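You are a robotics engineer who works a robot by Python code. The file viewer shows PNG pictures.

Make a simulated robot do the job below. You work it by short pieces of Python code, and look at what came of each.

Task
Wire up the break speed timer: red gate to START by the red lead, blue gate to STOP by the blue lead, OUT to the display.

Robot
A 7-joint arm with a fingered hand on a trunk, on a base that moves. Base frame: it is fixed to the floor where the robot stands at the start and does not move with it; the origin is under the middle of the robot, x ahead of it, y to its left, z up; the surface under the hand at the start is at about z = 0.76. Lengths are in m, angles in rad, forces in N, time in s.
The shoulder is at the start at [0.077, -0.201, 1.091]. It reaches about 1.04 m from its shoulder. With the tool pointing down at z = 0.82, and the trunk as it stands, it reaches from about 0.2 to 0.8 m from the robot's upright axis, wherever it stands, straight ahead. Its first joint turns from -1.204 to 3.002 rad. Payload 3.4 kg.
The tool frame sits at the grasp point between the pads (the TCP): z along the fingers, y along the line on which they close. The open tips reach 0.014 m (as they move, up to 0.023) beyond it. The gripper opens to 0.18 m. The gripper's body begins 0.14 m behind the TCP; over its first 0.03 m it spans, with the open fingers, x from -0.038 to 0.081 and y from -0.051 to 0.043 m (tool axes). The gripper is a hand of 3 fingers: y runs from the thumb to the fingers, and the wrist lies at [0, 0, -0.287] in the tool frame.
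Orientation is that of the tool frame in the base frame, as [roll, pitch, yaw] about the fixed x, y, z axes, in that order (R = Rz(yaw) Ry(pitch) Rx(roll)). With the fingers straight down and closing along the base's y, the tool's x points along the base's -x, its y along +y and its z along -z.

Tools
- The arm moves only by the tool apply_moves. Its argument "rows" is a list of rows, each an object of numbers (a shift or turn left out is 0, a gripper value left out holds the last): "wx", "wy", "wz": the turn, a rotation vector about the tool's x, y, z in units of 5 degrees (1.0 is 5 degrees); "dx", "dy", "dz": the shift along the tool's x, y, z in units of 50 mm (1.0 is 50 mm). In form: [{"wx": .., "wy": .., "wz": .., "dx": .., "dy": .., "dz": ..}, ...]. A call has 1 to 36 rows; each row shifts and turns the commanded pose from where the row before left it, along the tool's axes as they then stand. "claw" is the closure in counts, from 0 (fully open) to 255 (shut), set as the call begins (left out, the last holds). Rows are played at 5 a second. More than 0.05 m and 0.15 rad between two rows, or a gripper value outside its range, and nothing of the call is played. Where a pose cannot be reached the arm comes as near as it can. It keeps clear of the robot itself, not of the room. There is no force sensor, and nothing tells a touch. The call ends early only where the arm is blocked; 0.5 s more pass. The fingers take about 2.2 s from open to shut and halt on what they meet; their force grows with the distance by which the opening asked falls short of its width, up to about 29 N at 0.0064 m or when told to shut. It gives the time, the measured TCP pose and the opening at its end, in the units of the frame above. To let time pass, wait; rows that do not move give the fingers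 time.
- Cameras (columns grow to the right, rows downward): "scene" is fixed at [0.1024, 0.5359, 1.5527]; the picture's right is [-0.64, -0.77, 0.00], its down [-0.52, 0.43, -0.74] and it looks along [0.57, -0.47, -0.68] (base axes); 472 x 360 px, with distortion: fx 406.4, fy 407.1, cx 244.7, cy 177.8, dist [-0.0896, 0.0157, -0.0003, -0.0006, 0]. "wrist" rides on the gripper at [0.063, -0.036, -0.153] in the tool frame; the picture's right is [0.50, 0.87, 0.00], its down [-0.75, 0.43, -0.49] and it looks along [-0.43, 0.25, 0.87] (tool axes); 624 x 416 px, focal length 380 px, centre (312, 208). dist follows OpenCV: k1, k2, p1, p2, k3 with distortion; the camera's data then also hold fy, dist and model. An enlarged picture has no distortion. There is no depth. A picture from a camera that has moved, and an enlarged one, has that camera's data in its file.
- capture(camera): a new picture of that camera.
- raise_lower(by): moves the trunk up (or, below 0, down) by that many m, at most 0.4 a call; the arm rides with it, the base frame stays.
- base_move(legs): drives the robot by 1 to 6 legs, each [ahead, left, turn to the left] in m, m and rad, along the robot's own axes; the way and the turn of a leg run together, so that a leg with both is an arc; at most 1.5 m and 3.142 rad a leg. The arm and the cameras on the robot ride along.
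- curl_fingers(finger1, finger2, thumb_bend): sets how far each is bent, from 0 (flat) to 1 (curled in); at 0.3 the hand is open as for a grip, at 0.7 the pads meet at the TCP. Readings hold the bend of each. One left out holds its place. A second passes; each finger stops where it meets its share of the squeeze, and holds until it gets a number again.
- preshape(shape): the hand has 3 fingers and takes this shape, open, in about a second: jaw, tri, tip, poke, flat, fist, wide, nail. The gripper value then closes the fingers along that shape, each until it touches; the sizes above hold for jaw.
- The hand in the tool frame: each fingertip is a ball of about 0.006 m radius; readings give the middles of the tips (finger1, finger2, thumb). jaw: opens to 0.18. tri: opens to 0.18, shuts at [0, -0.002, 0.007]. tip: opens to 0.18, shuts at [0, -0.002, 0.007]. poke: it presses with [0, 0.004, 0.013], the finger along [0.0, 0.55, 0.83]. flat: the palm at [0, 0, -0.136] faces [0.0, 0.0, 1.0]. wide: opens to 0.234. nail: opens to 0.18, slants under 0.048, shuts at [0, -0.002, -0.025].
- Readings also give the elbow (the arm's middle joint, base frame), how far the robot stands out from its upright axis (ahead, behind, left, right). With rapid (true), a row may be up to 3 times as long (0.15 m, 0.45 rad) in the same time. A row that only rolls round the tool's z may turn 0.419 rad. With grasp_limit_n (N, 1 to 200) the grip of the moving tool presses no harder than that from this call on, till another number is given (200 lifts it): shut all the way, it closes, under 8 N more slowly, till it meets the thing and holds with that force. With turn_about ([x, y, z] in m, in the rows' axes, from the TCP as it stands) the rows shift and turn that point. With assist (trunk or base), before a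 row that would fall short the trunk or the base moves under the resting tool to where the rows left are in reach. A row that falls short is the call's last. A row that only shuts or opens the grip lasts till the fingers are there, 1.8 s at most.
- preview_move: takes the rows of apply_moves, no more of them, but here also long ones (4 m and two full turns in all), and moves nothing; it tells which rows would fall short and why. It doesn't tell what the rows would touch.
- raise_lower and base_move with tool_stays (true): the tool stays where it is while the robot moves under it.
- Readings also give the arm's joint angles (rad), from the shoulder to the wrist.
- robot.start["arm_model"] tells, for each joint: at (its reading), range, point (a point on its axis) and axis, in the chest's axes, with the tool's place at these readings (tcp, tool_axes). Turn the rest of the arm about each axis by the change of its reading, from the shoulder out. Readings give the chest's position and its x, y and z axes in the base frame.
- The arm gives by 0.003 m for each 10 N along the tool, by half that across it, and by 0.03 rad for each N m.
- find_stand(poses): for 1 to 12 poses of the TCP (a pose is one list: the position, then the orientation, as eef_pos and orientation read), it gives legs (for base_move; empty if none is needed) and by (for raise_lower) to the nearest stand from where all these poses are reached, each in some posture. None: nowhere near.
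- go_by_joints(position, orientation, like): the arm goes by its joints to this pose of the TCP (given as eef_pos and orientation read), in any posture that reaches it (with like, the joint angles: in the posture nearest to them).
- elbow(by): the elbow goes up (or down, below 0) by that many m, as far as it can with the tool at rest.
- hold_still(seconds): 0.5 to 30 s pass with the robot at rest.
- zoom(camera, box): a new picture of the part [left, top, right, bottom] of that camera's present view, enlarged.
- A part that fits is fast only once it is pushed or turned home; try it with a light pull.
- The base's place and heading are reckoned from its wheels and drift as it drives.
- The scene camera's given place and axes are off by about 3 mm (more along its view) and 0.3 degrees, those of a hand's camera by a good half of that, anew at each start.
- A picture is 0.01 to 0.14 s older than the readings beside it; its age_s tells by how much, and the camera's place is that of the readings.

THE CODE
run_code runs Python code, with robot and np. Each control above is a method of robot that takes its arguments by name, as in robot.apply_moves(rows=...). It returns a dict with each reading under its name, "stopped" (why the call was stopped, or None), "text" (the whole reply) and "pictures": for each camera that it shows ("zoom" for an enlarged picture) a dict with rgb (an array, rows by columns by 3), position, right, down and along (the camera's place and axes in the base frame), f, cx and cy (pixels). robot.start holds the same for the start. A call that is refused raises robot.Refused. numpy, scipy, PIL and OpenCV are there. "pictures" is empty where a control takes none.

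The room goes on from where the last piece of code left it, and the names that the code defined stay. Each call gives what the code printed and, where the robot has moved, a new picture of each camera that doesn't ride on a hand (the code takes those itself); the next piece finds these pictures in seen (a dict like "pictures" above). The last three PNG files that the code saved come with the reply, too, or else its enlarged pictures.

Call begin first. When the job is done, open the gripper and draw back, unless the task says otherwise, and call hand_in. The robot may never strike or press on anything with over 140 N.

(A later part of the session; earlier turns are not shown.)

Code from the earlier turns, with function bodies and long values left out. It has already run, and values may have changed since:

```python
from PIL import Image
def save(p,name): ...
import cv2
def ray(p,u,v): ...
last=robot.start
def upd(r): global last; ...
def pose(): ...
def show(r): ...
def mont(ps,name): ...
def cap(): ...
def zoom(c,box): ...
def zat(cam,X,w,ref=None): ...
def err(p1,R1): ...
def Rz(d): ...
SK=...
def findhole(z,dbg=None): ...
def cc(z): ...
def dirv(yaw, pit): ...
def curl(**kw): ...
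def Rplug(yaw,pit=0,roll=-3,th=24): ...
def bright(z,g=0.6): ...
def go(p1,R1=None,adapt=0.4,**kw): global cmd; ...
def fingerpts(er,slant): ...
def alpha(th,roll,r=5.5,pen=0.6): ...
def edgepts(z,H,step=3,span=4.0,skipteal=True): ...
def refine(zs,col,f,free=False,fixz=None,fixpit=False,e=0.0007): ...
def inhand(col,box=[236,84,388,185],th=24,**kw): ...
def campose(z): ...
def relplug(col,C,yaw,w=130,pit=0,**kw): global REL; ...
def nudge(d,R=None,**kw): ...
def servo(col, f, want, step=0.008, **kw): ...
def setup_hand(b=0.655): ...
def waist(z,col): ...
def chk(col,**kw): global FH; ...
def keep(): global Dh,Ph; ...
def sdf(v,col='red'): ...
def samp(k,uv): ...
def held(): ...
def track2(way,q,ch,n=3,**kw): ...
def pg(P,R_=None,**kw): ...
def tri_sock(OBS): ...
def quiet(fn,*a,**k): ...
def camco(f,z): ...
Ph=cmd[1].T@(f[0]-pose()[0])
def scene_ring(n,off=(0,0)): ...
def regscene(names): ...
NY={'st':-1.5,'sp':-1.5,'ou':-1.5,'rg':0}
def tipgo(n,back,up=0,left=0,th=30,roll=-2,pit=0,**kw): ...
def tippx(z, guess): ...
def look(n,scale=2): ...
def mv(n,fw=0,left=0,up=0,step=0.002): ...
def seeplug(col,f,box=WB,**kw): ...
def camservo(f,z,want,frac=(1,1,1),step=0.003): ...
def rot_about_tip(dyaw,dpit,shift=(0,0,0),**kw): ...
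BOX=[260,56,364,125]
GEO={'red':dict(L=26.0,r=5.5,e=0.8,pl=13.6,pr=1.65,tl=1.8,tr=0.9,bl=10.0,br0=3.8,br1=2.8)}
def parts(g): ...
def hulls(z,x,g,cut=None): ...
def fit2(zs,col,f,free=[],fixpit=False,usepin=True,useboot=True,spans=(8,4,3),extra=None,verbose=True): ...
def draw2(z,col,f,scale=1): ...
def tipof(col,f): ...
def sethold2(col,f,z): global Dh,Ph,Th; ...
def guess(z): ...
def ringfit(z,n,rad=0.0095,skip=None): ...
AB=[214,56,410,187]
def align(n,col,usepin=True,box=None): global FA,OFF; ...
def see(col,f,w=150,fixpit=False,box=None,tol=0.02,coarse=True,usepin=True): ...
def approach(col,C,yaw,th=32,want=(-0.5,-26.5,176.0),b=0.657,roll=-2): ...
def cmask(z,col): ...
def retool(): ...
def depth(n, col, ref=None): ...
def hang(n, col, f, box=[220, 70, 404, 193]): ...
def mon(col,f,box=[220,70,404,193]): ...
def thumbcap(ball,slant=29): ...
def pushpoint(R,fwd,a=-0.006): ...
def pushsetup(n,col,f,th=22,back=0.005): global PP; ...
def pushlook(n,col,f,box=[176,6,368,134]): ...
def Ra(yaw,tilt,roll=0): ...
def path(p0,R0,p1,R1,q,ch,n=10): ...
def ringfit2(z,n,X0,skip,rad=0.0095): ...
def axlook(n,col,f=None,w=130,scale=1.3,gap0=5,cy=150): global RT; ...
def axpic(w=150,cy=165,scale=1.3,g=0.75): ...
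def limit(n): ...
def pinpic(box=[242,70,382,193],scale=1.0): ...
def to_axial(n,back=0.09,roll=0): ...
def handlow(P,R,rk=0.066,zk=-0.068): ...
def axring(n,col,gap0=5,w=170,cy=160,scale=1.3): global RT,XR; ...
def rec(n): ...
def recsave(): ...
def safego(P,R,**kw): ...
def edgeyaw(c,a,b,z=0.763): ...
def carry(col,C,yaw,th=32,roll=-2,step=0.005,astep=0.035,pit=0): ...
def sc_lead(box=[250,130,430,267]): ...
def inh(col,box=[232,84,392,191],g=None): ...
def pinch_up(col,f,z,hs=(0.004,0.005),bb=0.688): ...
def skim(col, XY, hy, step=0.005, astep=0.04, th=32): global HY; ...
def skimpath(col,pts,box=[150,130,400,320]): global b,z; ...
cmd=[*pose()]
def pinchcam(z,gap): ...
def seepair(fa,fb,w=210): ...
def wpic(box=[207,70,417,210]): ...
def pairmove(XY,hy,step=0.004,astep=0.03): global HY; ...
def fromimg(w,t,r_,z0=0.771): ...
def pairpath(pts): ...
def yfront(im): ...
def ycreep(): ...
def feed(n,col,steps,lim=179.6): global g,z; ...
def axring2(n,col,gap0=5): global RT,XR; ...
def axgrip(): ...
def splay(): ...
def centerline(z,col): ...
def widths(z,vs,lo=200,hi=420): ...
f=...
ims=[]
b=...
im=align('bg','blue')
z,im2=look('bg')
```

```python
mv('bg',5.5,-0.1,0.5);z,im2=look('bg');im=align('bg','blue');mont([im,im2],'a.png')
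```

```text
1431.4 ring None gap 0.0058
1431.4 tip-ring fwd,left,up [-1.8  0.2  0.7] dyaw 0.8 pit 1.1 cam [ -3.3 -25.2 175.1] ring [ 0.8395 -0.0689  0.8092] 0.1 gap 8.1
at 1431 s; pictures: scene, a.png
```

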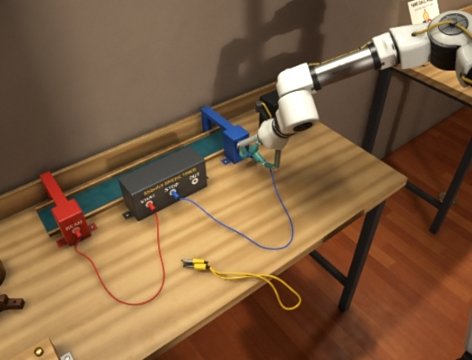

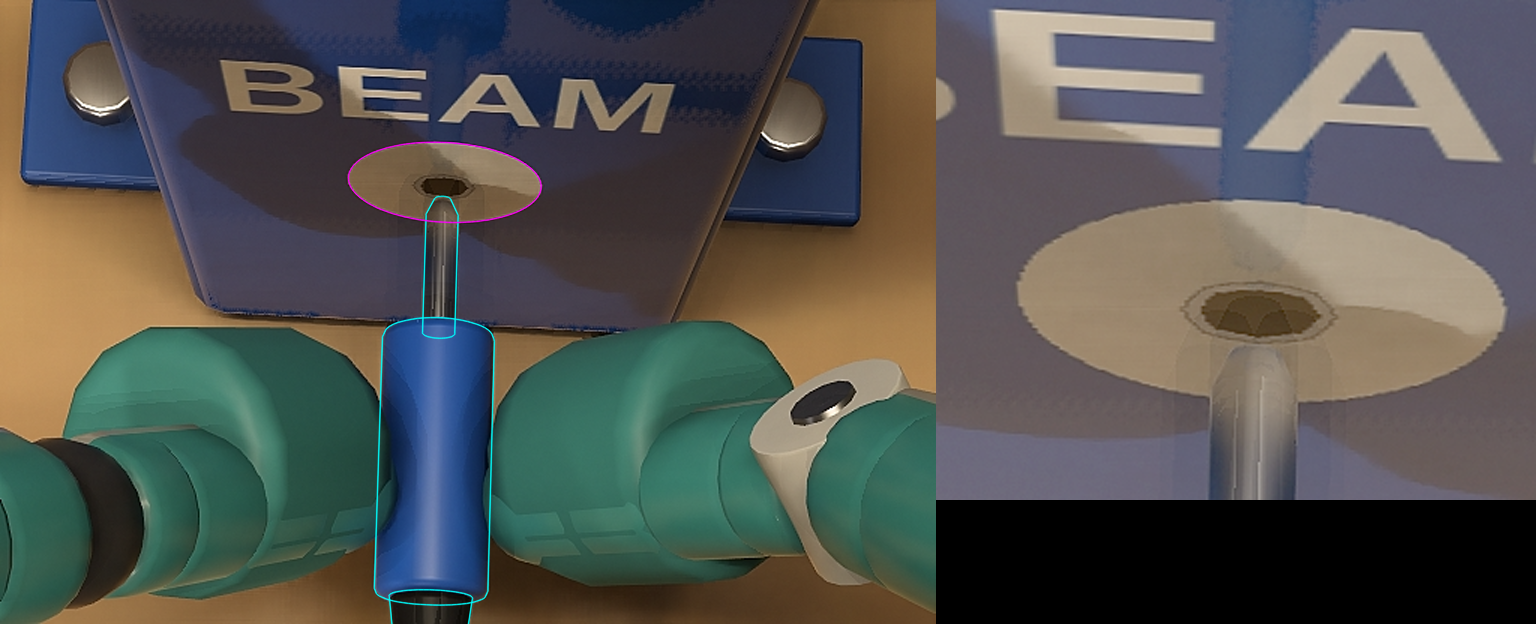

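```python
feed('bg','blue',[(2.5,-0.2,-0.2),(1.5,0,0),(1.2,0,0),(1,0,0)],lim=177.8)
```

```text
[ -3.3 -25.2 175.3] -0.8 0.1 [[0.0081, 0.0045, 0.0066], [-0.0071, 0.0047, -0.0241], [0.0001, -0.0138, 0.0046]] [0.4 0.3 0.2]
[ -3.3 -24.7 174.9] -0.2 -1.4 [[0.0081, 0.0045, 0.0066], [-0.0071, 0.0047, -0.0241], [0.0001, -0.0138, 0.0046]] [ 0.6 -0.2 -0.4]
[ -3.4 -24.8 175.2] 0.1 -0.8 [[0.0081, 0.0045, 0.0066], [-0.0071, 0.0047, -0.0241], [0.0001, -0.0138, 0.0046]] [-0.5 -0.4 -0.7]
[ -3.6 -23.2 176. ] -0.1 4.5 [[0.0071, 0.0052, 0.0069], [-0.0071, 0.0047, -0.0241], [0.0001, -0.0138, 0.0046]] [-0.4 -0.1 -0.2]
at 1436 s; pictures: scene, a.png
```

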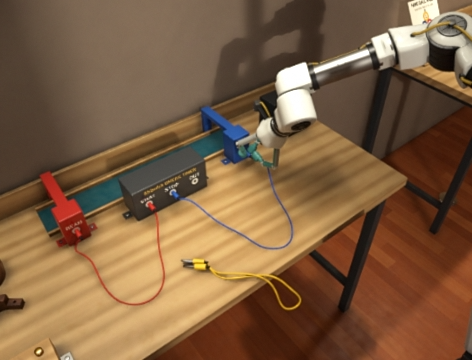

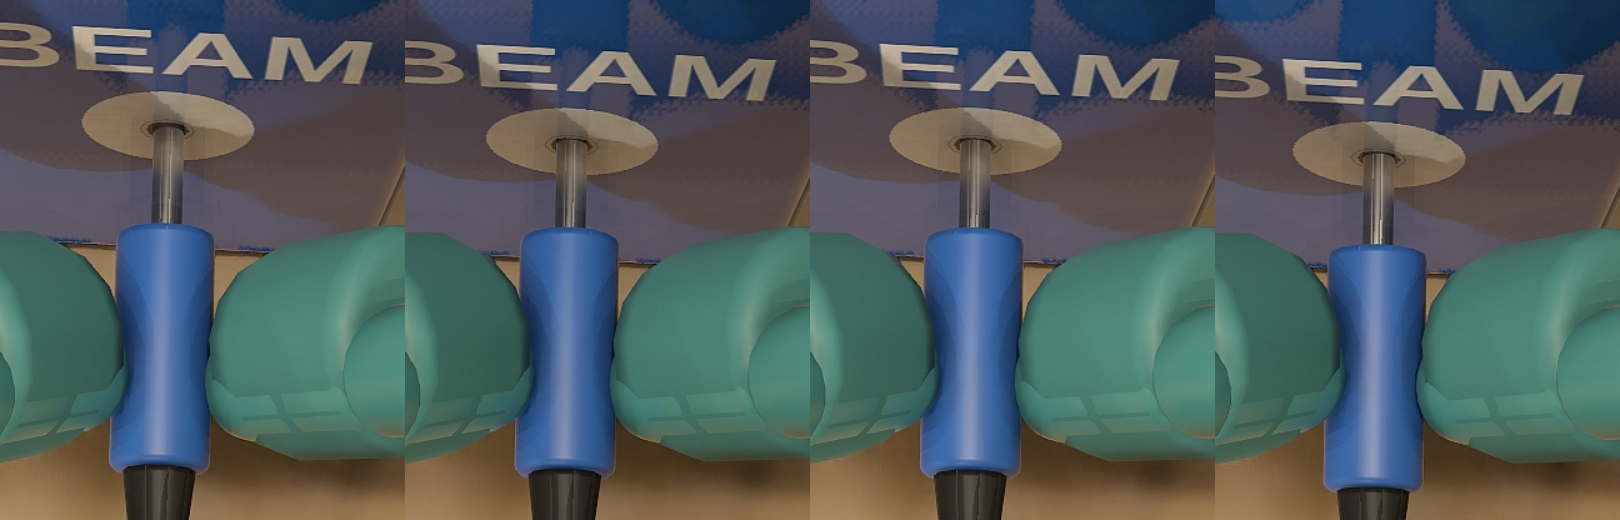

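```python
quiet(curl,finger1=0.657,thumb_bend=0.657);upd(robot.hold_still(seconds=0.7))
def mon2(col,f,box=[220,70,404,193]):
    z=zoom('wrist',box);best=None
    for dp in (0,):
        g=fit2([z],col,f,useboot=False,usepin=False,spans=(16,10,6,3),verbose=False)
    t=last['fingertips']
    print(last['time_s'],'cam',np.round(camco(g,z),1),'yaw',round(g[1],1),'pit',round(g[2],1),'at',g[0],'gap',round(np.linalg.norm(np.array(t[0])-t[2])*1000-12,1),'err',np.round(err(*cmd)[0]*1000,1))
    return g,z,draw2(dict(z,rgb=bright(z,0.75)),col,g)[:,130:500]
h=(SK['bg']-dirv(-1.5,10)*0.0238,-1.5,10)
h,z,im0=mon2('blue',h)
Image.fromarray(im0).save('a.png')
```

```text
1437.2 cam [ -3.3 -23.2 181.7] yaw 0.9 pit 12.0 at [ 0.817  -0.0689  0.802 ] gap 20.1 err [-0.4 -0.1 -0.2]
at 1437 s; pictures: scene, a.png
```

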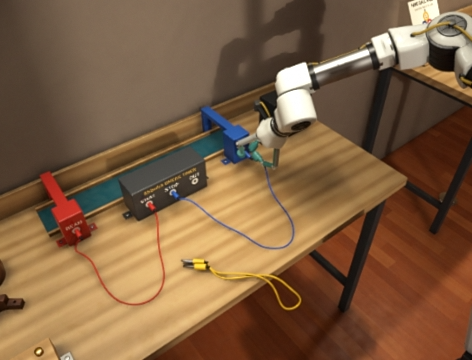

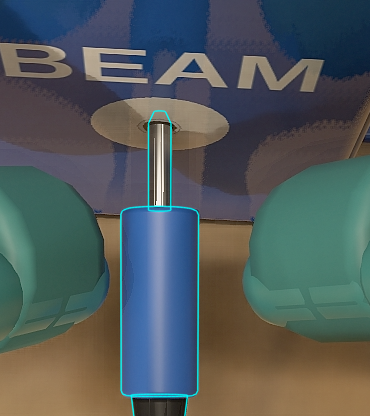

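```python
def mon3(col,f):
    # same plug, camera moved: fit from the last pose in the room
    return mon2(col,f)
camservo(h,z,[-0.5,-27.5,177]);upd(robot.hold_still(seconds=0.5));h,z,im1=mon2('blue',h)
camservo(h,z,[-0.3,-27.5,173.4]);upd(robot.hold_still(seconds=0.5));h,z,im2=mon2('blue',h)
mont([im1,im2],'a.png')
```

```text
move [-3.8  2.5 -5.3]
1438.8 cam [ -0.1 -27.1 176.7] yaw 1.0 pit 13.5 at [ 0.8164 -0.0703  0.8028] gap 20.1 err [ 0.3 -0.4 -0.9]
  move [-0.  -0.3 -3.3]
1440.1 cam [ -1.  -27.5 173. ] yaw 1.0 pit 12.6 at [ 0.8158 -0.0698  0.8022] gap 20.1 err [-0.1 -0.6 -0.6]
at 1440 s; pictures: scene, a.png
```

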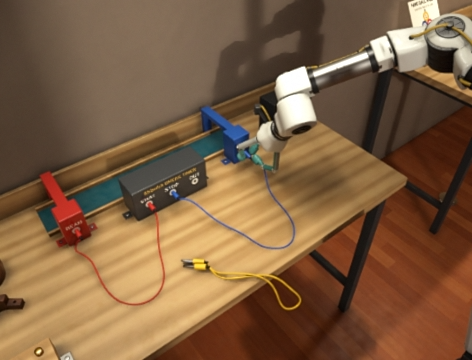

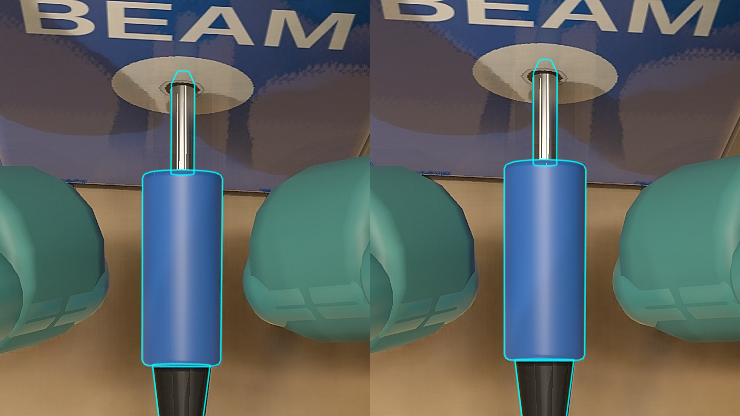

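```python
limit(10);sethold2('blue',h,z)
quiet(curl,finger1=0.675,thumb_bend=0.675);mv('bg',0.8)
quiet(curl,finger1=0.692,thumb_bend=0.692);upd(robot.hold_still(seconds=0.5))
h,z,im0=mon2('blue',h);ims=[im0]
if abs(camco(h,z)[2]-173.5)<2.8 and 5<h[2]<18:
    sethold2('blue',h,z)
    rot_about_tip(-1.5-h[1],-min(h[2],13)+1,shift=dirv(-1.5,0)*0.0015);upd(robot.hold_still(seconds=0.5))
    h,z,im=mon2('blue',guess(z));ims.append(im)
mont(ims,'a.png')
```

```text
1443.6 cam [  0.4 -26.8 175.6] yaw 7.4 pit 18.4 at [ 0.8153 -0.0715  0.7995] gap 8.2 err [-1.  -0.7 -0.6]
at 1444 s; pictures: scene, a.png
```

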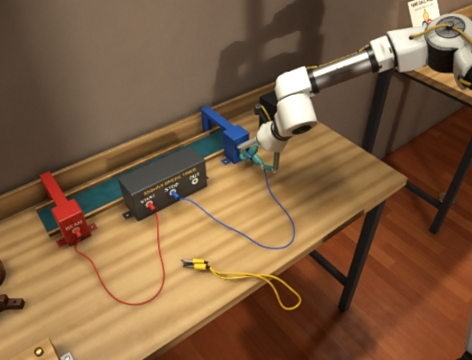

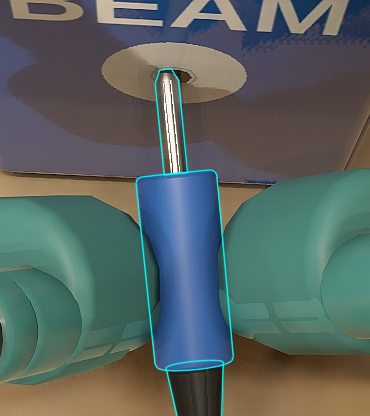

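```python
sethold2('blue',h,z);mv('bg',-3)
h,z,im0=mon2('blue',guess(z));h=fit2([z],'blue',h,useboot=False,spans=(5,3));sethold2('blue',h,z)
rot_about_tip(-1.5-h[1],-h[2]+1.5);upd(robot.hold_still(seconds=0.5))
im=align('bg','blue');z,im2=look('bg');mont([im,im2],'a.png');show(last)
```

```text
1444.8 cam [ -0.1 -27.2 175.2] yaw 12.2 pit 17.9 at [ 0.8154 -0.07    0.8008] gap 6.1 err [ 0.9 -0.3  0.4]
fit2 [ 0.8151 -0.0699  0.8015] yaw 12.6 pit 20.4 {} n 165 med px 0.32
1448.7 tip-ring fwd,left,up [-3.5  4.7 21.7] dyaw -0.0 pit 1.3 cam [ -0.1 -26.9 173.1] ring [ 0.8422 -0.0703  0.7896] 0.7 gap 6.2
1448.7 ring (array([287.4, 149.8]), array([ 23.2, 250.7])) gap 0.0043
{'time_s': 1448.7, 'eef_pos': [0.7978, -0.0593, 0.8129], 'orientation': [-3.074, -0.312, -0.728], 'width': 0.0043, 'bend': [0.67, 0.74, 0.69], 'fingertips': [[0.0116, 0.0051, 0.0086], [-0.0071, 0.0047, -0.0241], [-0.0003, -0.0086, 0.0081]], 'joint angles': [1.902, 0.222, -2.047, 0.99, -1.485, 1.211, -0.099]}
at 1449 s; pictures: scene, a.png
```

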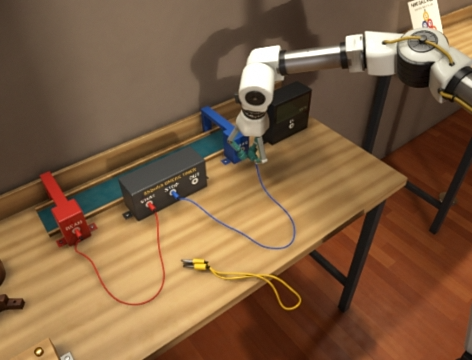

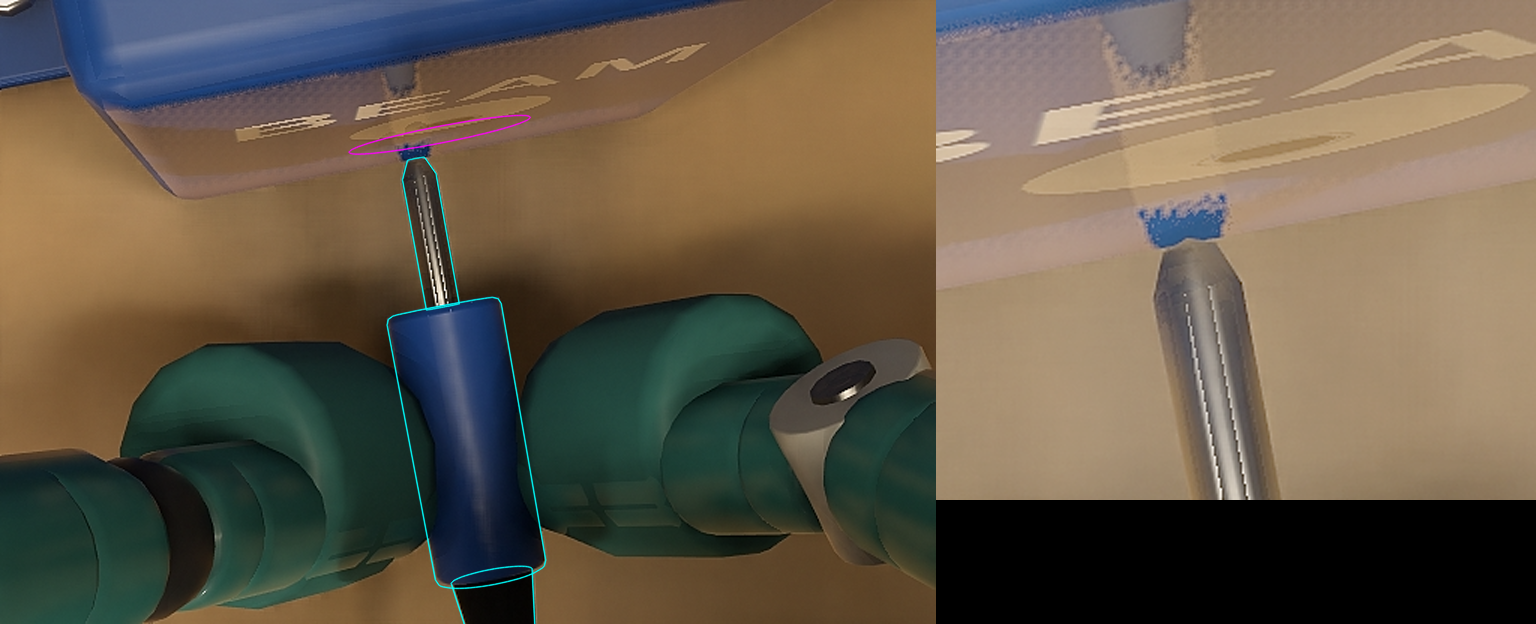

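```python
def align2(n,col,box=None,rb=None,rad=0.0095):
    global OFF,FA
    zr=zoom('wrist',rb or BOX);hh=findhole(zr);X0=SK[n].copy()
    if hh:
        w=cc(zr);o,d=ray(w,*hh[0][0]);X0=o+d/(d@np.array(w['along']))*2*rad*zr['f']/max(hh[0][1])
    z=zoom('wrist',box or AB);f=fit2([z],col,guess(z),useboot=False,verbose=False);sethold2(col,f,z);FA=(f,z)
    X,circ,rs=ringfit2(zr,n,X0,hulls(cc(zr),np.r_[f[0],f[1]/1000,f[2]/1000],GEO[col])[1],rad=rad)
    OFF=Rz(NY[n]).T@(tipof(col,f)-X)*1000
    print(last['time_s'],'tip-ring',np.round(OFF,1),'by ellipse',np.round(Rz(NY[n]).T@(tipof(col,f)-X0)*1000,1),'dyaw',round(f[1]-NY[n],1),'pit',round(f[2],1),'cam',np.round(camco(f,z),1),'ring',X,round(rs,2),bool(hh))
    im=draw2(dict(zr,rgb=bright(zr,0.7)),col,f,1.5);cv2.polylines(im,[np.round(((circ+.5)*1.5-.5)*8).astype(np.int32)],True,(255,0,255),1,cv2.LINE_AA,3)
    return im
im=align2('bg','blue');Image.fromarray(im).save('a.png')
```

```text
1448.7 tip-ring [-3.3  4.3  4.5] by ellipse [-0.9  3.6  3.5] dyaw -0.0 pit 1.4 cam [ -0.1 -26.8 172.9] ring [ 0.8419 -0.07    0.807 ] 0.18 False
at 1449 s; pictures: a.png
```

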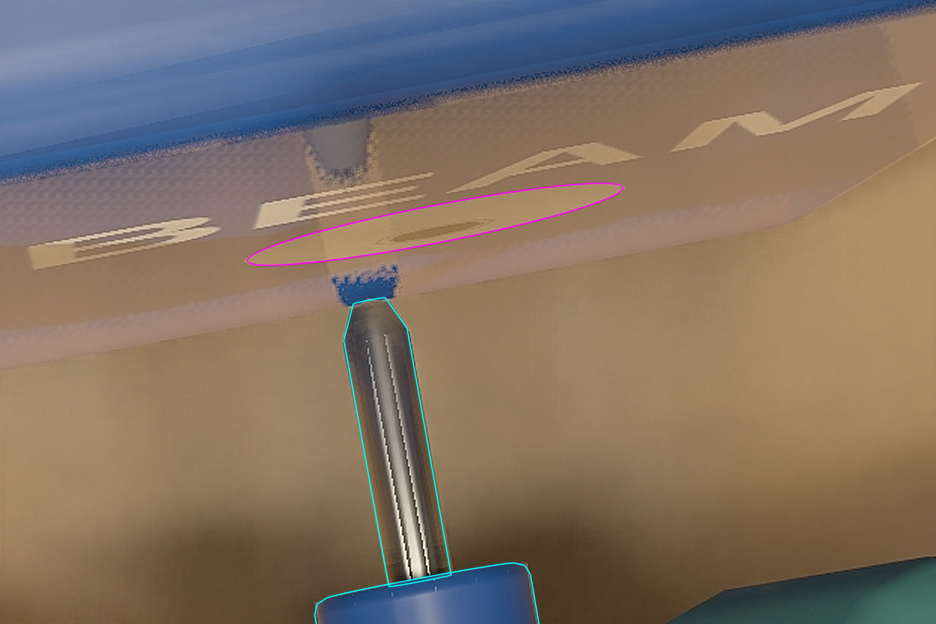

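```python
rot_about_tip(0,9,shift=Rz(-1.5)@np.array([-0.0005,-0.0042,-0.0025]));upd(robot.hold_still(seconds=0.5))
im=align2('bg','blue');Image.fromarray(im).save('a.png')
```

```text
1450.9 tip-ring [-2.1  1.5 -2.3] by ellipse [-0.2  0.3 -1.6] dyaw 0.3 pit 10.3 cam [ -0.1 -27.4 175.4] ring [ 0.8414 -0.0705  0.8086] 0.15 False
at 1451 s; pictures: scene, a.png
```

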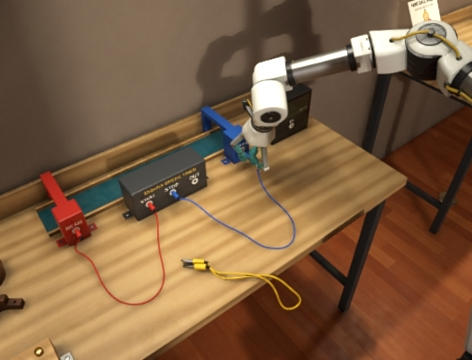

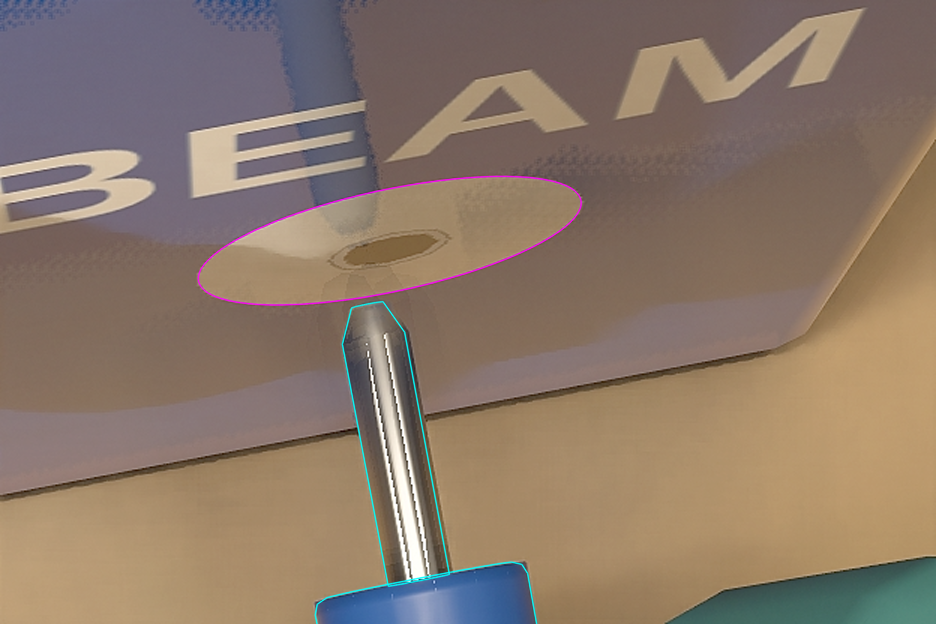

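```python
import inspect
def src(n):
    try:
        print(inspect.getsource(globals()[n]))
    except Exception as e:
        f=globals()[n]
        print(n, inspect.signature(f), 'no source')
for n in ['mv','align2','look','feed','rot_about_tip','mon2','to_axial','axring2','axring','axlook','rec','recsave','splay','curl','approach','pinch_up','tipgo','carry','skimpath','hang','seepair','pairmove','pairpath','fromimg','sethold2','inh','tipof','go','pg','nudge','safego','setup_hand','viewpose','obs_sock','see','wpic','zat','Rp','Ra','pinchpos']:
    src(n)
print(pose())
```

```text
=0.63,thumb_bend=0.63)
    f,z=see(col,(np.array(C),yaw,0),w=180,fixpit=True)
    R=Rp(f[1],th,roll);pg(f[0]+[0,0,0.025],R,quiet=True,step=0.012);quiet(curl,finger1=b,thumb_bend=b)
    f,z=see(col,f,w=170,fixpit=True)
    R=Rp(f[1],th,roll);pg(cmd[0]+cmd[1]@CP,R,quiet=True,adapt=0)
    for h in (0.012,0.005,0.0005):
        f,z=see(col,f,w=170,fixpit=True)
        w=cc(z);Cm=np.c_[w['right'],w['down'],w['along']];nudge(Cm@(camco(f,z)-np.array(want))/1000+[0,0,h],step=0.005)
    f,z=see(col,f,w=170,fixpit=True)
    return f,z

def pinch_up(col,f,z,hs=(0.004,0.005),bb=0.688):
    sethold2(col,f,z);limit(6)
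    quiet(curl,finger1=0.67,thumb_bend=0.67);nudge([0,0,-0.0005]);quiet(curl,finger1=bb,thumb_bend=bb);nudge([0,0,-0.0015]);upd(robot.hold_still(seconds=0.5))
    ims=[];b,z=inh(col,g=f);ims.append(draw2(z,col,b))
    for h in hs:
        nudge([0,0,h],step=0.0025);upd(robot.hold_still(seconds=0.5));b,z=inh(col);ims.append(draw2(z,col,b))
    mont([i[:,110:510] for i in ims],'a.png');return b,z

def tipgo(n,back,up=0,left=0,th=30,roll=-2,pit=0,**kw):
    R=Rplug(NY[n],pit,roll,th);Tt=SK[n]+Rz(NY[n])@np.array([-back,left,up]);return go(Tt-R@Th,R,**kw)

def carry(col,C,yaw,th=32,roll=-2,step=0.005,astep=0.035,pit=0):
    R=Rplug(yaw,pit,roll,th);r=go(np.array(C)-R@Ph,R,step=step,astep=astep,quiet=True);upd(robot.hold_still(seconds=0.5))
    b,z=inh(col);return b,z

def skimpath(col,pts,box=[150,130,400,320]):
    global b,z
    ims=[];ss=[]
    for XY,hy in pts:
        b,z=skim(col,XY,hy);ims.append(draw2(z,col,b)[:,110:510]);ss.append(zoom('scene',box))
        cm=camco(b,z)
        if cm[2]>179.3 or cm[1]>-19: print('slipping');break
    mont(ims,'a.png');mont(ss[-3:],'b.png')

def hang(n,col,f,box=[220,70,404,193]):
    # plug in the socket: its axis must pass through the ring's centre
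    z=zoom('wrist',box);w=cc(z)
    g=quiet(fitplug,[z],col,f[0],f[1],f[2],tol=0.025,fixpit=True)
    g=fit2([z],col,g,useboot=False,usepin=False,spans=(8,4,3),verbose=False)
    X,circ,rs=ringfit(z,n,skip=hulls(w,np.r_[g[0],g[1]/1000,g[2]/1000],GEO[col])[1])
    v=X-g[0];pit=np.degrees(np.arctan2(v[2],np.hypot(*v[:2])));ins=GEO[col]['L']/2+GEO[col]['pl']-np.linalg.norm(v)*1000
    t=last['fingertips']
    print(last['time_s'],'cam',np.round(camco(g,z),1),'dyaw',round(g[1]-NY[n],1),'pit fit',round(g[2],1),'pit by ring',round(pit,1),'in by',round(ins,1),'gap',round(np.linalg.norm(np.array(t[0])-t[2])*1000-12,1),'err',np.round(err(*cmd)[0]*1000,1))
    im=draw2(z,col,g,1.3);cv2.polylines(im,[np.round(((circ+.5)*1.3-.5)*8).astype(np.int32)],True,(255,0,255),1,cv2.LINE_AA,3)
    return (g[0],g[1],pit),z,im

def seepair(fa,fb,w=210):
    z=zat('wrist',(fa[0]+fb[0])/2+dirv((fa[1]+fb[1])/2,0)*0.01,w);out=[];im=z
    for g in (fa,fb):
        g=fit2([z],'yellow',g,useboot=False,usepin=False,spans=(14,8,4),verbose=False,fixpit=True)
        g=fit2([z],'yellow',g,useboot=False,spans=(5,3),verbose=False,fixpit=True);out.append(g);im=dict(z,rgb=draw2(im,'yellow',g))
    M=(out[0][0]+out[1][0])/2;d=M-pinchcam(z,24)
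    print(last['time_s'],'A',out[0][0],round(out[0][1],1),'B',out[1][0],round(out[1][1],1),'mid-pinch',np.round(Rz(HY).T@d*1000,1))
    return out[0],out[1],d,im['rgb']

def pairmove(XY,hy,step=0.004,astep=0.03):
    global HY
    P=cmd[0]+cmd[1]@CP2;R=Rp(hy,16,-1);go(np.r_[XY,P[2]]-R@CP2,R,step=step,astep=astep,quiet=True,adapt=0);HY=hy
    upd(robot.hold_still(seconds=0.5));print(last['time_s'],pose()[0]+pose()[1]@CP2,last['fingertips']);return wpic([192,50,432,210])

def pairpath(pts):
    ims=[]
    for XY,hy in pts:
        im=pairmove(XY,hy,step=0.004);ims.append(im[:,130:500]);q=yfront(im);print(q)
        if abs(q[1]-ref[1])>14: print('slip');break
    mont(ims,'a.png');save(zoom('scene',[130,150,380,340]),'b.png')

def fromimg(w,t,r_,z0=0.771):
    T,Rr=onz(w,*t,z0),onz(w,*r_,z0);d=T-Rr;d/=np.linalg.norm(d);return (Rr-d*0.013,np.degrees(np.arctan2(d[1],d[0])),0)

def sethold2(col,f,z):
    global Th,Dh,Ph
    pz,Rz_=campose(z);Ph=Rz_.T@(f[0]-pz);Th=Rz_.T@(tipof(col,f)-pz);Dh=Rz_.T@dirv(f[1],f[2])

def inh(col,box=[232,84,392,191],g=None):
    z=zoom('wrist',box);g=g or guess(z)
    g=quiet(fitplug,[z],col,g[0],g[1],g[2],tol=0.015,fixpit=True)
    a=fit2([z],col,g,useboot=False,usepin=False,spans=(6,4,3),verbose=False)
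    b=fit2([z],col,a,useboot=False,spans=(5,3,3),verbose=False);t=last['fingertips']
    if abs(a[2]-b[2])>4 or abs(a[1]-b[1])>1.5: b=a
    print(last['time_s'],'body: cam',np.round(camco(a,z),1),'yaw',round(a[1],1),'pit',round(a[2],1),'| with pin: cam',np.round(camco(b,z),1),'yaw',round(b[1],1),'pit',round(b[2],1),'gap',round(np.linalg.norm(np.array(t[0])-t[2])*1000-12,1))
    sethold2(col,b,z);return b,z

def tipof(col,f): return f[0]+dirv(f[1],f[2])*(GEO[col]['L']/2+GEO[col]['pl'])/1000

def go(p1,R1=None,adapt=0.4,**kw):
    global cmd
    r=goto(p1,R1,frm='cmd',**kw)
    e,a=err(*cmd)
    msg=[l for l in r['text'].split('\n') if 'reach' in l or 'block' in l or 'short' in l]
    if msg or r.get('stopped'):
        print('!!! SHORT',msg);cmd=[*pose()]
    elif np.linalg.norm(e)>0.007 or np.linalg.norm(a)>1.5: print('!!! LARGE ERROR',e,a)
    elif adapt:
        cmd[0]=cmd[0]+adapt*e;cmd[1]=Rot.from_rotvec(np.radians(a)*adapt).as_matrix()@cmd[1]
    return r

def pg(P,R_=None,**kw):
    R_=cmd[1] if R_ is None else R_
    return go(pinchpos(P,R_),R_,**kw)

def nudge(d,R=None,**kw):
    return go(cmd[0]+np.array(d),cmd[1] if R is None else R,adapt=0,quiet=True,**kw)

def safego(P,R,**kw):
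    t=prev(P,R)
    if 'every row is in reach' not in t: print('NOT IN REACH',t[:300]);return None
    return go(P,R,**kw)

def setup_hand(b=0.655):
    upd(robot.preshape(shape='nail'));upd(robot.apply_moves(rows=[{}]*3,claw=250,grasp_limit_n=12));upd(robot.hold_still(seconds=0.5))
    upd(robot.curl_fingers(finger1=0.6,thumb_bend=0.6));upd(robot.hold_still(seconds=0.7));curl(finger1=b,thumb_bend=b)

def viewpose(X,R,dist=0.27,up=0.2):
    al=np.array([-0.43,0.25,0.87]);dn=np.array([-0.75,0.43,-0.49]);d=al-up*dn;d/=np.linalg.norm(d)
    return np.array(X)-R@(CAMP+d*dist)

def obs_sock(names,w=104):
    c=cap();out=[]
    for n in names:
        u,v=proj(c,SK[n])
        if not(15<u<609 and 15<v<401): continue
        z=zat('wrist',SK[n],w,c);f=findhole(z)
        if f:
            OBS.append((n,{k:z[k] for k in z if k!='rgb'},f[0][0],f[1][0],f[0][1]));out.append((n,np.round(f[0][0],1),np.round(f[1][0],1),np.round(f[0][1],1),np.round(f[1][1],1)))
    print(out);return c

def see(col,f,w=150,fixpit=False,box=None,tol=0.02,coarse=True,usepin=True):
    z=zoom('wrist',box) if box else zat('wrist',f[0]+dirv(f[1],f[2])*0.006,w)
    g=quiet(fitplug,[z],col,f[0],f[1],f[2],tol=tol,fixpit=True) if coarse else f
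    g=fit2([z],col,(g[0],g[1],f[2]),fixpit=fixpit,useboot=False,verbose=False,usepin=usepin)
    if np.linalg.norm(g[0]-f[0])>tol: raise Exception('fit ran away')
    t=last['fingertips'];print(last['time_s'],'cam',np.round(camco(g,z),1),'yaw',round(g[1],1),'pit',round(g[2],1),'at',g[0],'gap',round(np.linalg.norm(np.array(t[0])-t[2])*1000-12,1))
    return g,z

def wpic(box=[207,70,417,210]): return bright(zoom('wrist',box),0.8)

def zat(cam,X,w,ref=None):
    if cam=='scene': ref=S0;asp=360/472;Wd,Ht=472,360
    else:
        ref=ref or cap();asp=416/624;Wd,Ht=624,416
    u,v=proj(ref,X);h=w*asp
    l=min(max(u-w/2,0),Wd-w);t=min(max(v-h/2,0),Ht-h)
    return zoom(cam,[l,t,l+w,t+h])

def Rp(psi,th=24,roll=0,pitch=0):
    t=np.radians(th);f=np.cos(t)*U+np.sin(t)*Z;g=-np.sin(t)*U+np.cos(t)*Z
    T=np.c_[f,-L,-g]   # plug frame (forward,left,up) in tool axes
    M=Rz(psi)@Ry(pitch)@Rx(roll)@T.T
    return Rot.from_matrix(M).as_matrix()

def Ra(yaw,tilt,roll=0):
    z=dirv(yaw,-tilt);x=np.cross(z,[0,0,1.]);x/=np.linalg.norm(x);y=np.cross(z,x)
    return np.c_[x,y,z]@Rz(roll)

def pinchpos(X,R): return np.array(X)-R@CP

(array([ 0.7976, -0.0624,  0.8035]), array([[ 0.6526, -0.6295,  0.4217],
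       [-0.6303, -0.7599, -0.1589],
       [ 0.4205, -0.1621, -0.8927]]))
at 1451 s; pictures: none, as the robot has not moved
```

```python
mv('bg',-0.5,-1.6,2.6)
im=align2('bg','blue');z,im2=look('bg');mont([im,im2],'a.png')
```

```text
1452.3 tip-ring [-3.4 -1.   1. ] by ellipse [-1.8 -1.7  1.3] dyaw 0.3 pit 10.3 cam [ -0.1 -27.4 175.4] ring [ 0.8411 -0.0699  0.8084] 0.19 False
1452.3 ring None gap 0.0043
at 1452 s; pictures: scene, a.png
```

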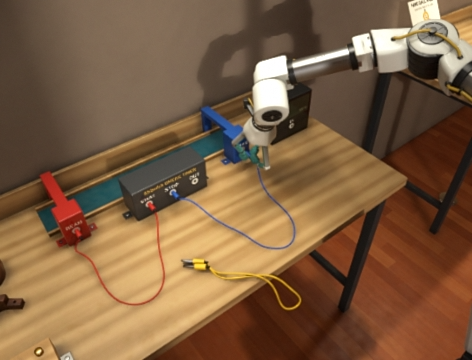

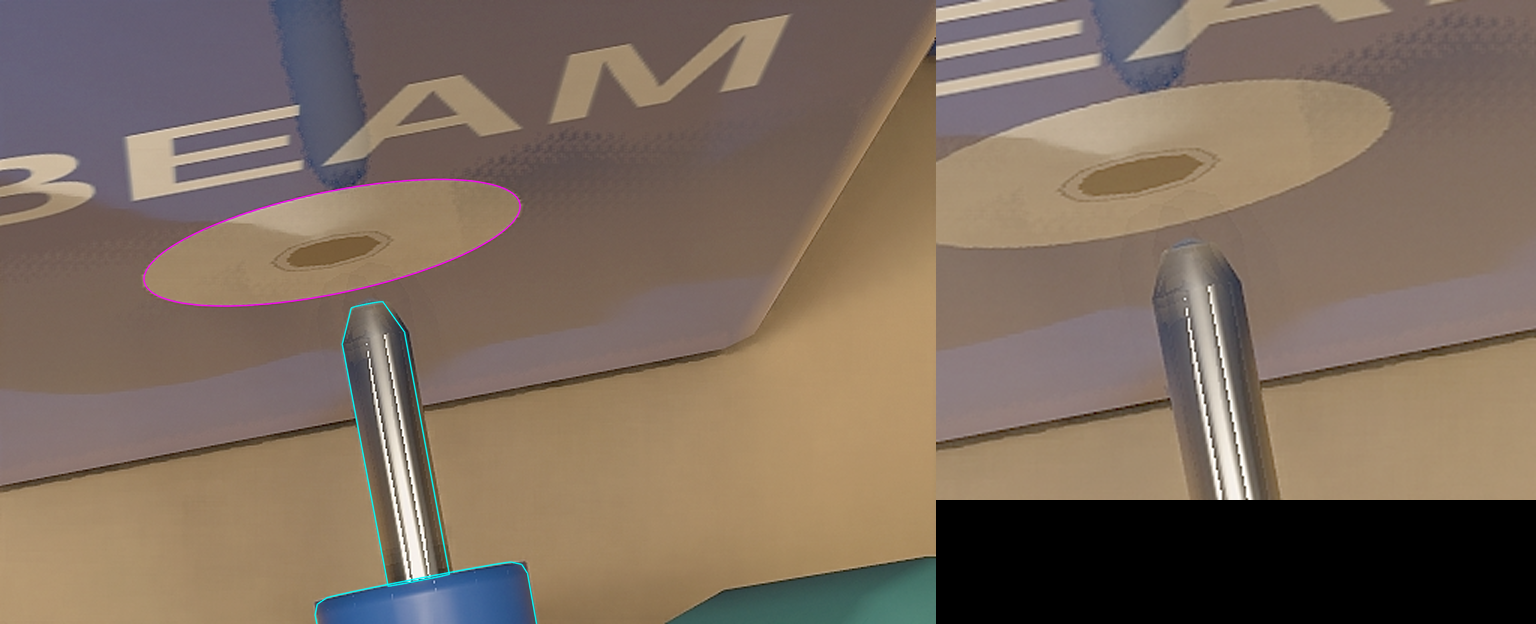

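```python
mv('bg',1.5,1.0,0)
im=align2('bg','blue');z,im2=look('bg');mont([im,im2],'a.png')
```

```text
1453.4 tip-ring [-1.7  0.4  1. ] by ellipse [ 0.2 -0.5  1.1] dyaw 0.1 pit 9.2 cam [ -0.1 -27.4 174.9] ring [ 0.8413 -0.0702  0.8082] 0.16 False
1453.4 ring None gap 0.0043
at 1453 s; pictures: scene, a.png
```

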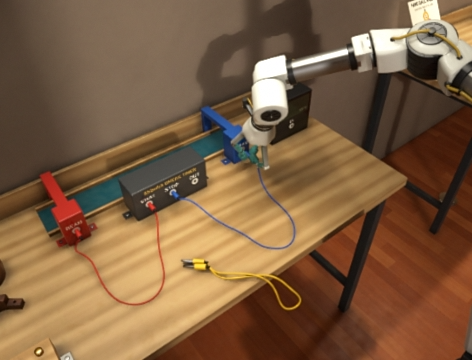

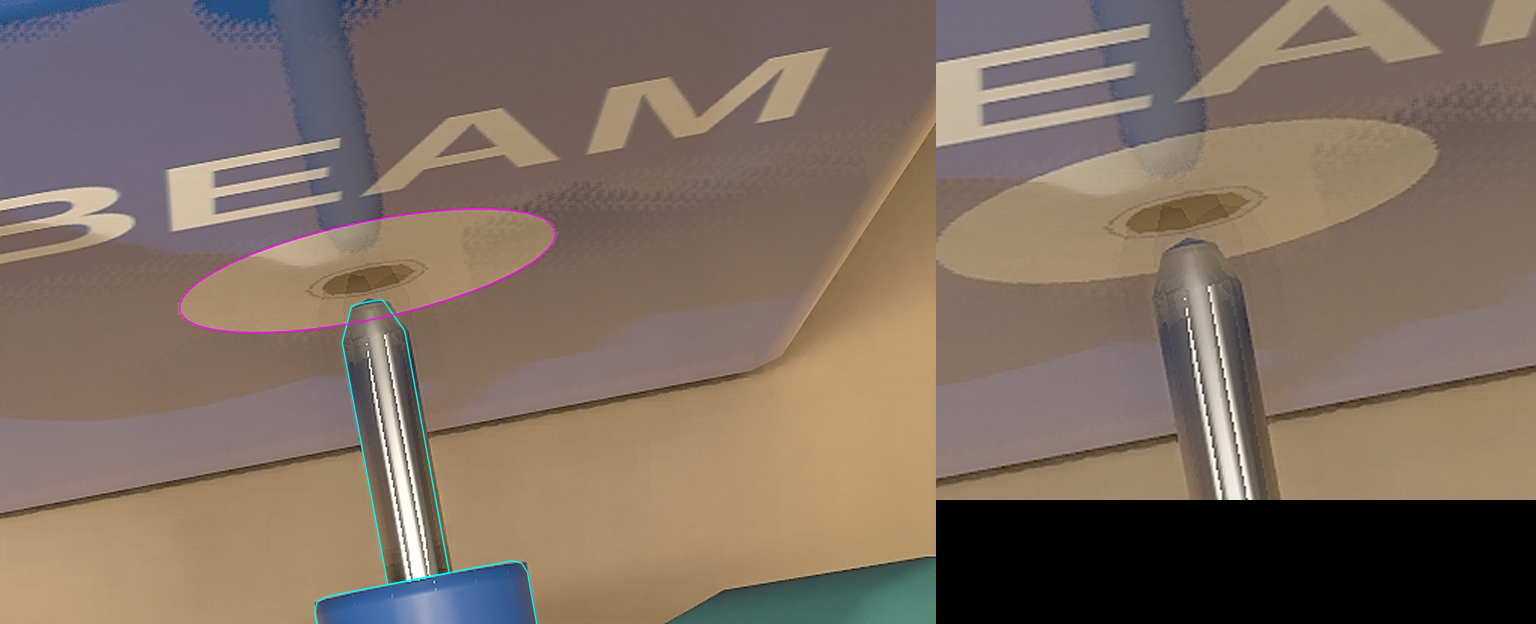

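```python
ims=[];g=FA[0]
for s in [(1.5,-0.3,0.2),(1.2,0,0.2),(1.2,0,0.2)]:
    mv('bg',*s);g,z,im=mon2('blue',guess(cap()));ims.append(pinpic()[1])
    if camco(g,z)[2]>177.5: break
mont([cv2.resize(i,None,fx=1.25,fy=1.25) for i in ims],'a.png');save(dict(rgb=im),'b.png')
```

```text
1454.4 cam [ -0.1 -27.6 176.4] yaw -1.5 pit 8.2 at [ 0.8153 -0.0683  0.8044] gap 6.3 err [-0.2  1.1  0. ]
1455.2 cam [ -0.1 -27.6 176.3] yaw -1.3 pit 10.1 at [ 0.8156 -0.0686  0.8041] gap 6.3 err [-1.1  0.9 -0.6]
1456.3 cam [ -0.  -27.3 176. ] yaw -0.6 pit 10.1 at [ 0.8165 -0.0694  0.8049] gap 6.3 err [0.8 0.6 0.5]
at 1456 s; pictures: scene, a.png, b.png
```

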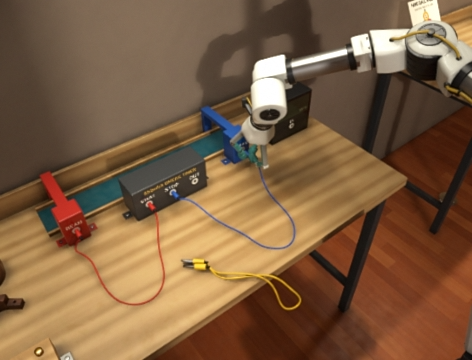

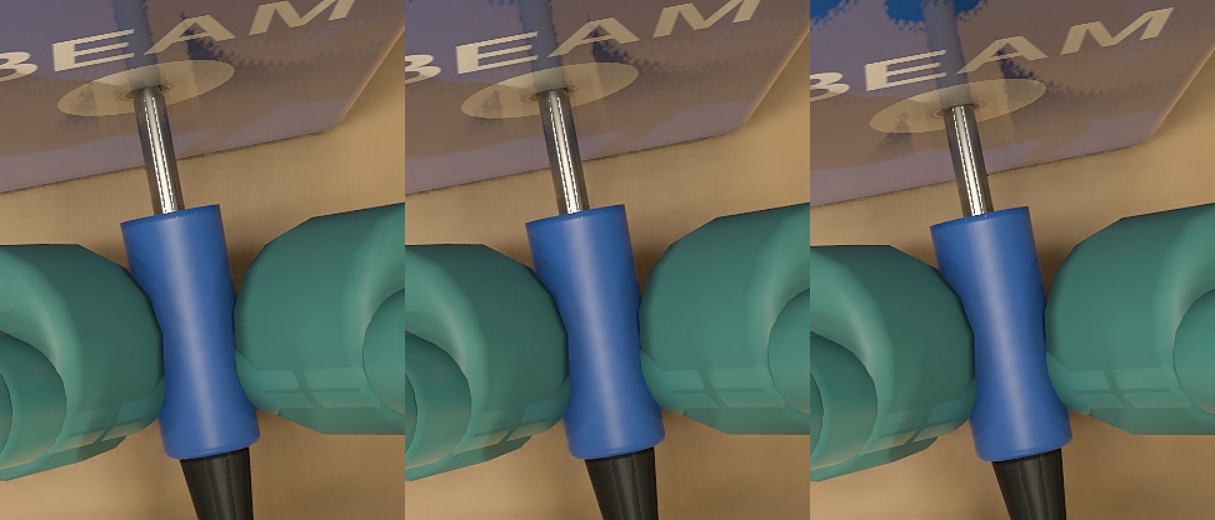

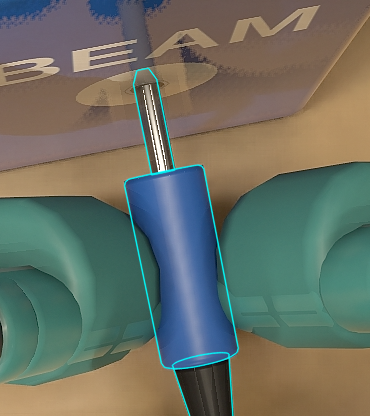

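```python
sethold2('blue',g,z);ims=[]
for dp,s in [(-4.5,0.0008),(-4.5,0.0008)]:
    rot_about_tip(0,dp,shift=dirv(NY['bg'],0)*s);upd(robot.hold_still(seconds=0.5));g,z,im=mon2('blue',guess(cap()));ims.append(im)
mont(ims,'a.png')
```

```text
1457.8 cam [ -0.2 -27.7 176.4] yaw 1.0 pit 6.2 at [ 0.816  -0.0698  0.8061] gap 8.1 err [-1.3 -1.8  1. ]
1459.3 cam [ -0.  -27.3 176. ] yaw 1.0 pit 1.8 at [ 0.8163 -0.0696  0.8082] gap 7.6 err [-0.1 -1.5 -1.1]
at 1459 s; pictures: scene, a.png
```

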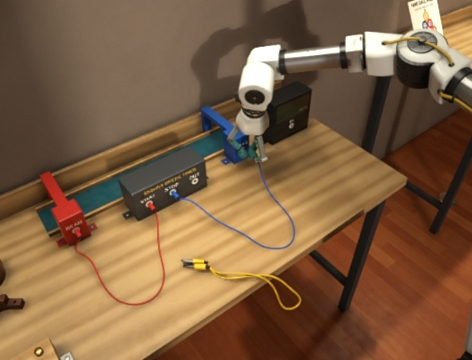

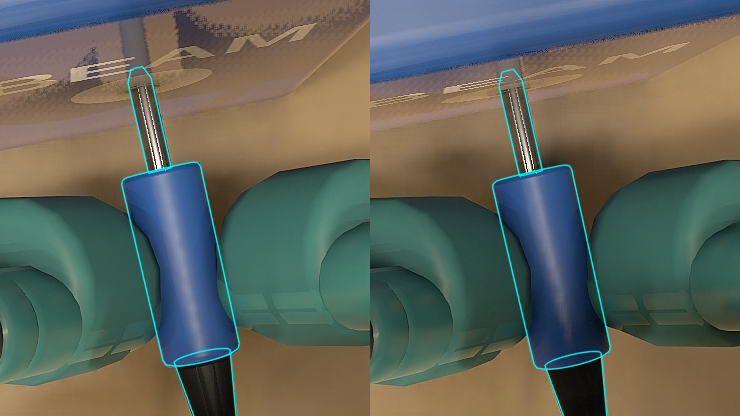

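```python
ims=[]
for s in [(1.2,0.7,0),(1.5,0,0),(1.5,0,0)]:
    mv('bg',*s);g,z,im=mon2('blue',guess(cap()));ims.append(im);print(last['fingertips'])
    if camco(g,z)[2]>178: break
mont(ims,'a.png');save(zat('scene',SK['bg']-[0.02,0,0.003],50),'b.png')
```

```text
1460.3 cam [  0.3 -26.8 176.2] yaw -0.1 pit 1.7 at [ 0.8176 -0.0695  0.8092] gap 7.6 err [-0.7 -0.6 -0.3]
[[0.0111, 0.007, 0.0088], [-0.0071, 0.0047, -0.0241], [-0.0001, -0.009, 0.0078]]
1461.3 cam [  0.5 -26.3 176.3] yaw -0.0 pit 1.3 at [ 0.8172 -0.0696  0.8086] gap 7.2 err [-0.7 -0.4 -1. ]
[[0.011, 0.0066, 0.009], [-0.0071, 0.0047, -0.0241], [-0.0001, -0.009, 0.0078]]
1462.4 cam [  1.  -25.7 176.5] yaw -0.6 pit 0.5 at [ 0.8176 -0.0689  0.8069] gap 6.1 err [ 0.2  0.6 -1.8]
[[0.011, 0.0066, 0.009], [-0.0071, 0.0047, -0.0241], [-0.0002, -0.0074, 0.0069]]
at 1462 s; pictures: scene, a.png, b.png
```

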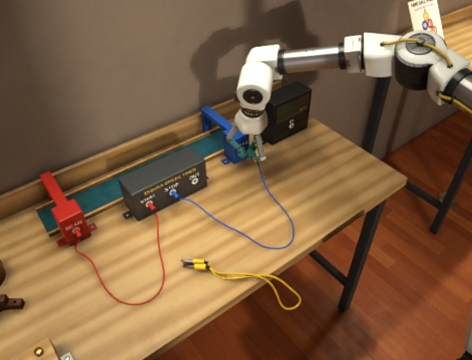

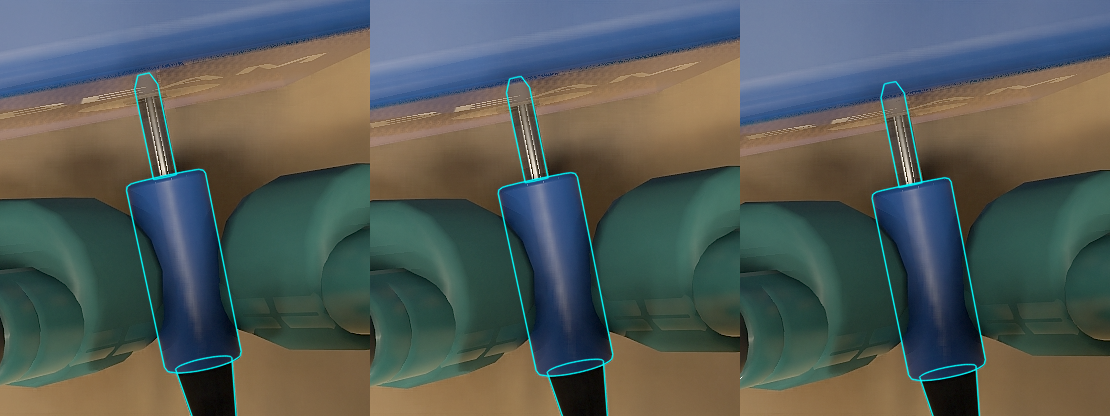

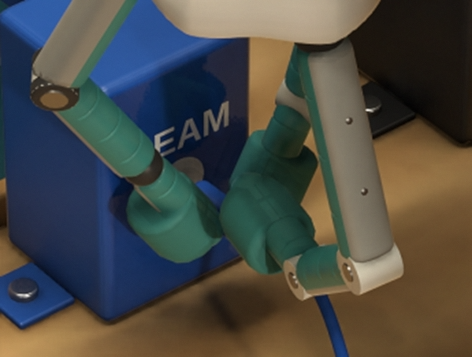

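```python
def pp(box=[255,80,345,170]):
    z=zoom('wrist',[240,75,375,165]);return bright(z,0.7)[:,130:480]
ims=[pp()]
for s in [(0,0,-1.2),(0,0,-1.0)]:
    mv('bg',*s);g,z,im=mon2('blue',guess(cap()));ims.append(pp());print(last['fingertips'])
mont(ims,'a.png')
```

```text
1463.3 cam [  1.  -25.8 176.9] yaw -0.4 pit -0.3 at [ 0.8183 -0.0702  0.8071] gap 6.1 err [-0.4 -0.3 -0.4]
[[0.011, 0.0066, 0.009], [-0.0071, 0.0047, -0.0241], [-0.0002, -0.0074, 0.0069]]
1464.5 cam [  0.6 -26.5 176.3] yaw 1.1 pit 0.9 at [ 0.8198 -0.07    0.8062] gap 6.1 err [-1.2 -0.5 -1. ]
[[0.011, 0.0066, 0.009], [-0.0071, 0.0047, -0.0241], [-0.0002, -0.0074, 0.0069]]
at 1465 s; pictures: scene, a.png
```

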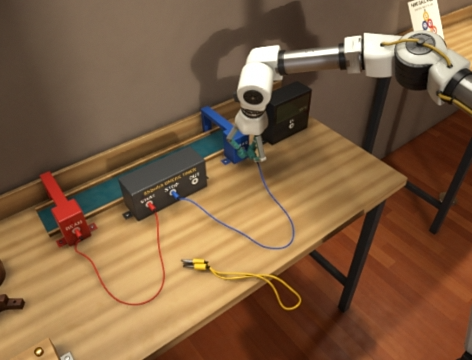

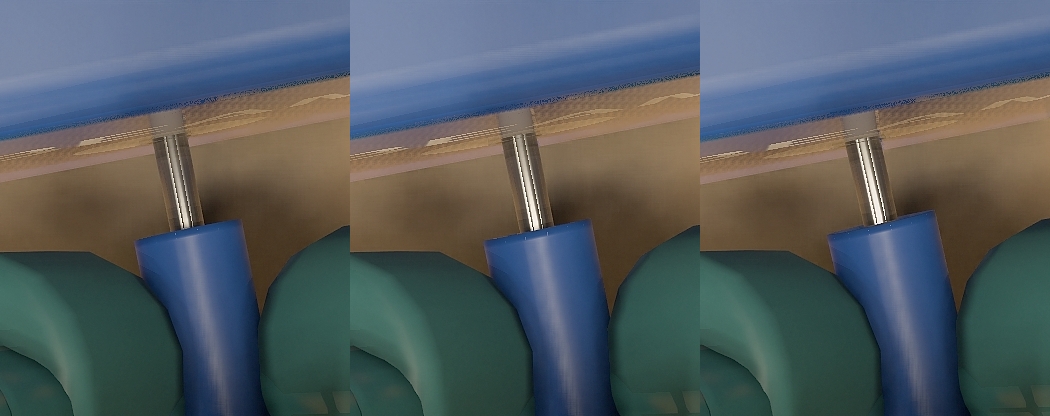

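```python
ims=[]
for s in [(0.3,0.6,-0.8),(1.2,0,0),(1.2,0,0)]:
    mv('bg',*s);g,z,im=mon2('blue',guess(cap()));ims.append(pp());print(last['fingertips'])
    if camco(g,z)[1]>-25: break
mont(ims,'a.png')
```

```text
1465.6 cam [  0.8 -26.4 176.5] yaw -0.4 pit 1.7 at [ 0.8195 -0.0695  0.807 ] gap 6.1 err [-0.3 -1.1 -0.8]
[[0.011, 0.0066, 0.009], [-0.0071, 0.0047, -0.0241], [-0.0002, -0.0074, 0.0069]]
1466.6 cam [  0.8 -26.2 176.1] yaw -0.6 pit 2.0 at [ 0.8214 -0.0694  0.8041] gap 6.1 err [-0.8 -0.4 -0.7]
[[0.011, 0.0066, 0.009], [-0.0071, 0.0047, -0.0241], [-0.0002, -0.0074, 0.0069]]
1467.6 cam [  1.  -26.  176.2] yaw -1.3 pit 2.9 at [ 0.8215 -0.0691  0.8039] gap 6.1 err [-1.5  0.1 -1.6]
[[0.011, 0.0066, 0.009], [-0.0071, 0.0047, -0.0241], [-0.0002, -0.0074, 0.0069]]
at 1468 s; pictures: scene, a.png
```

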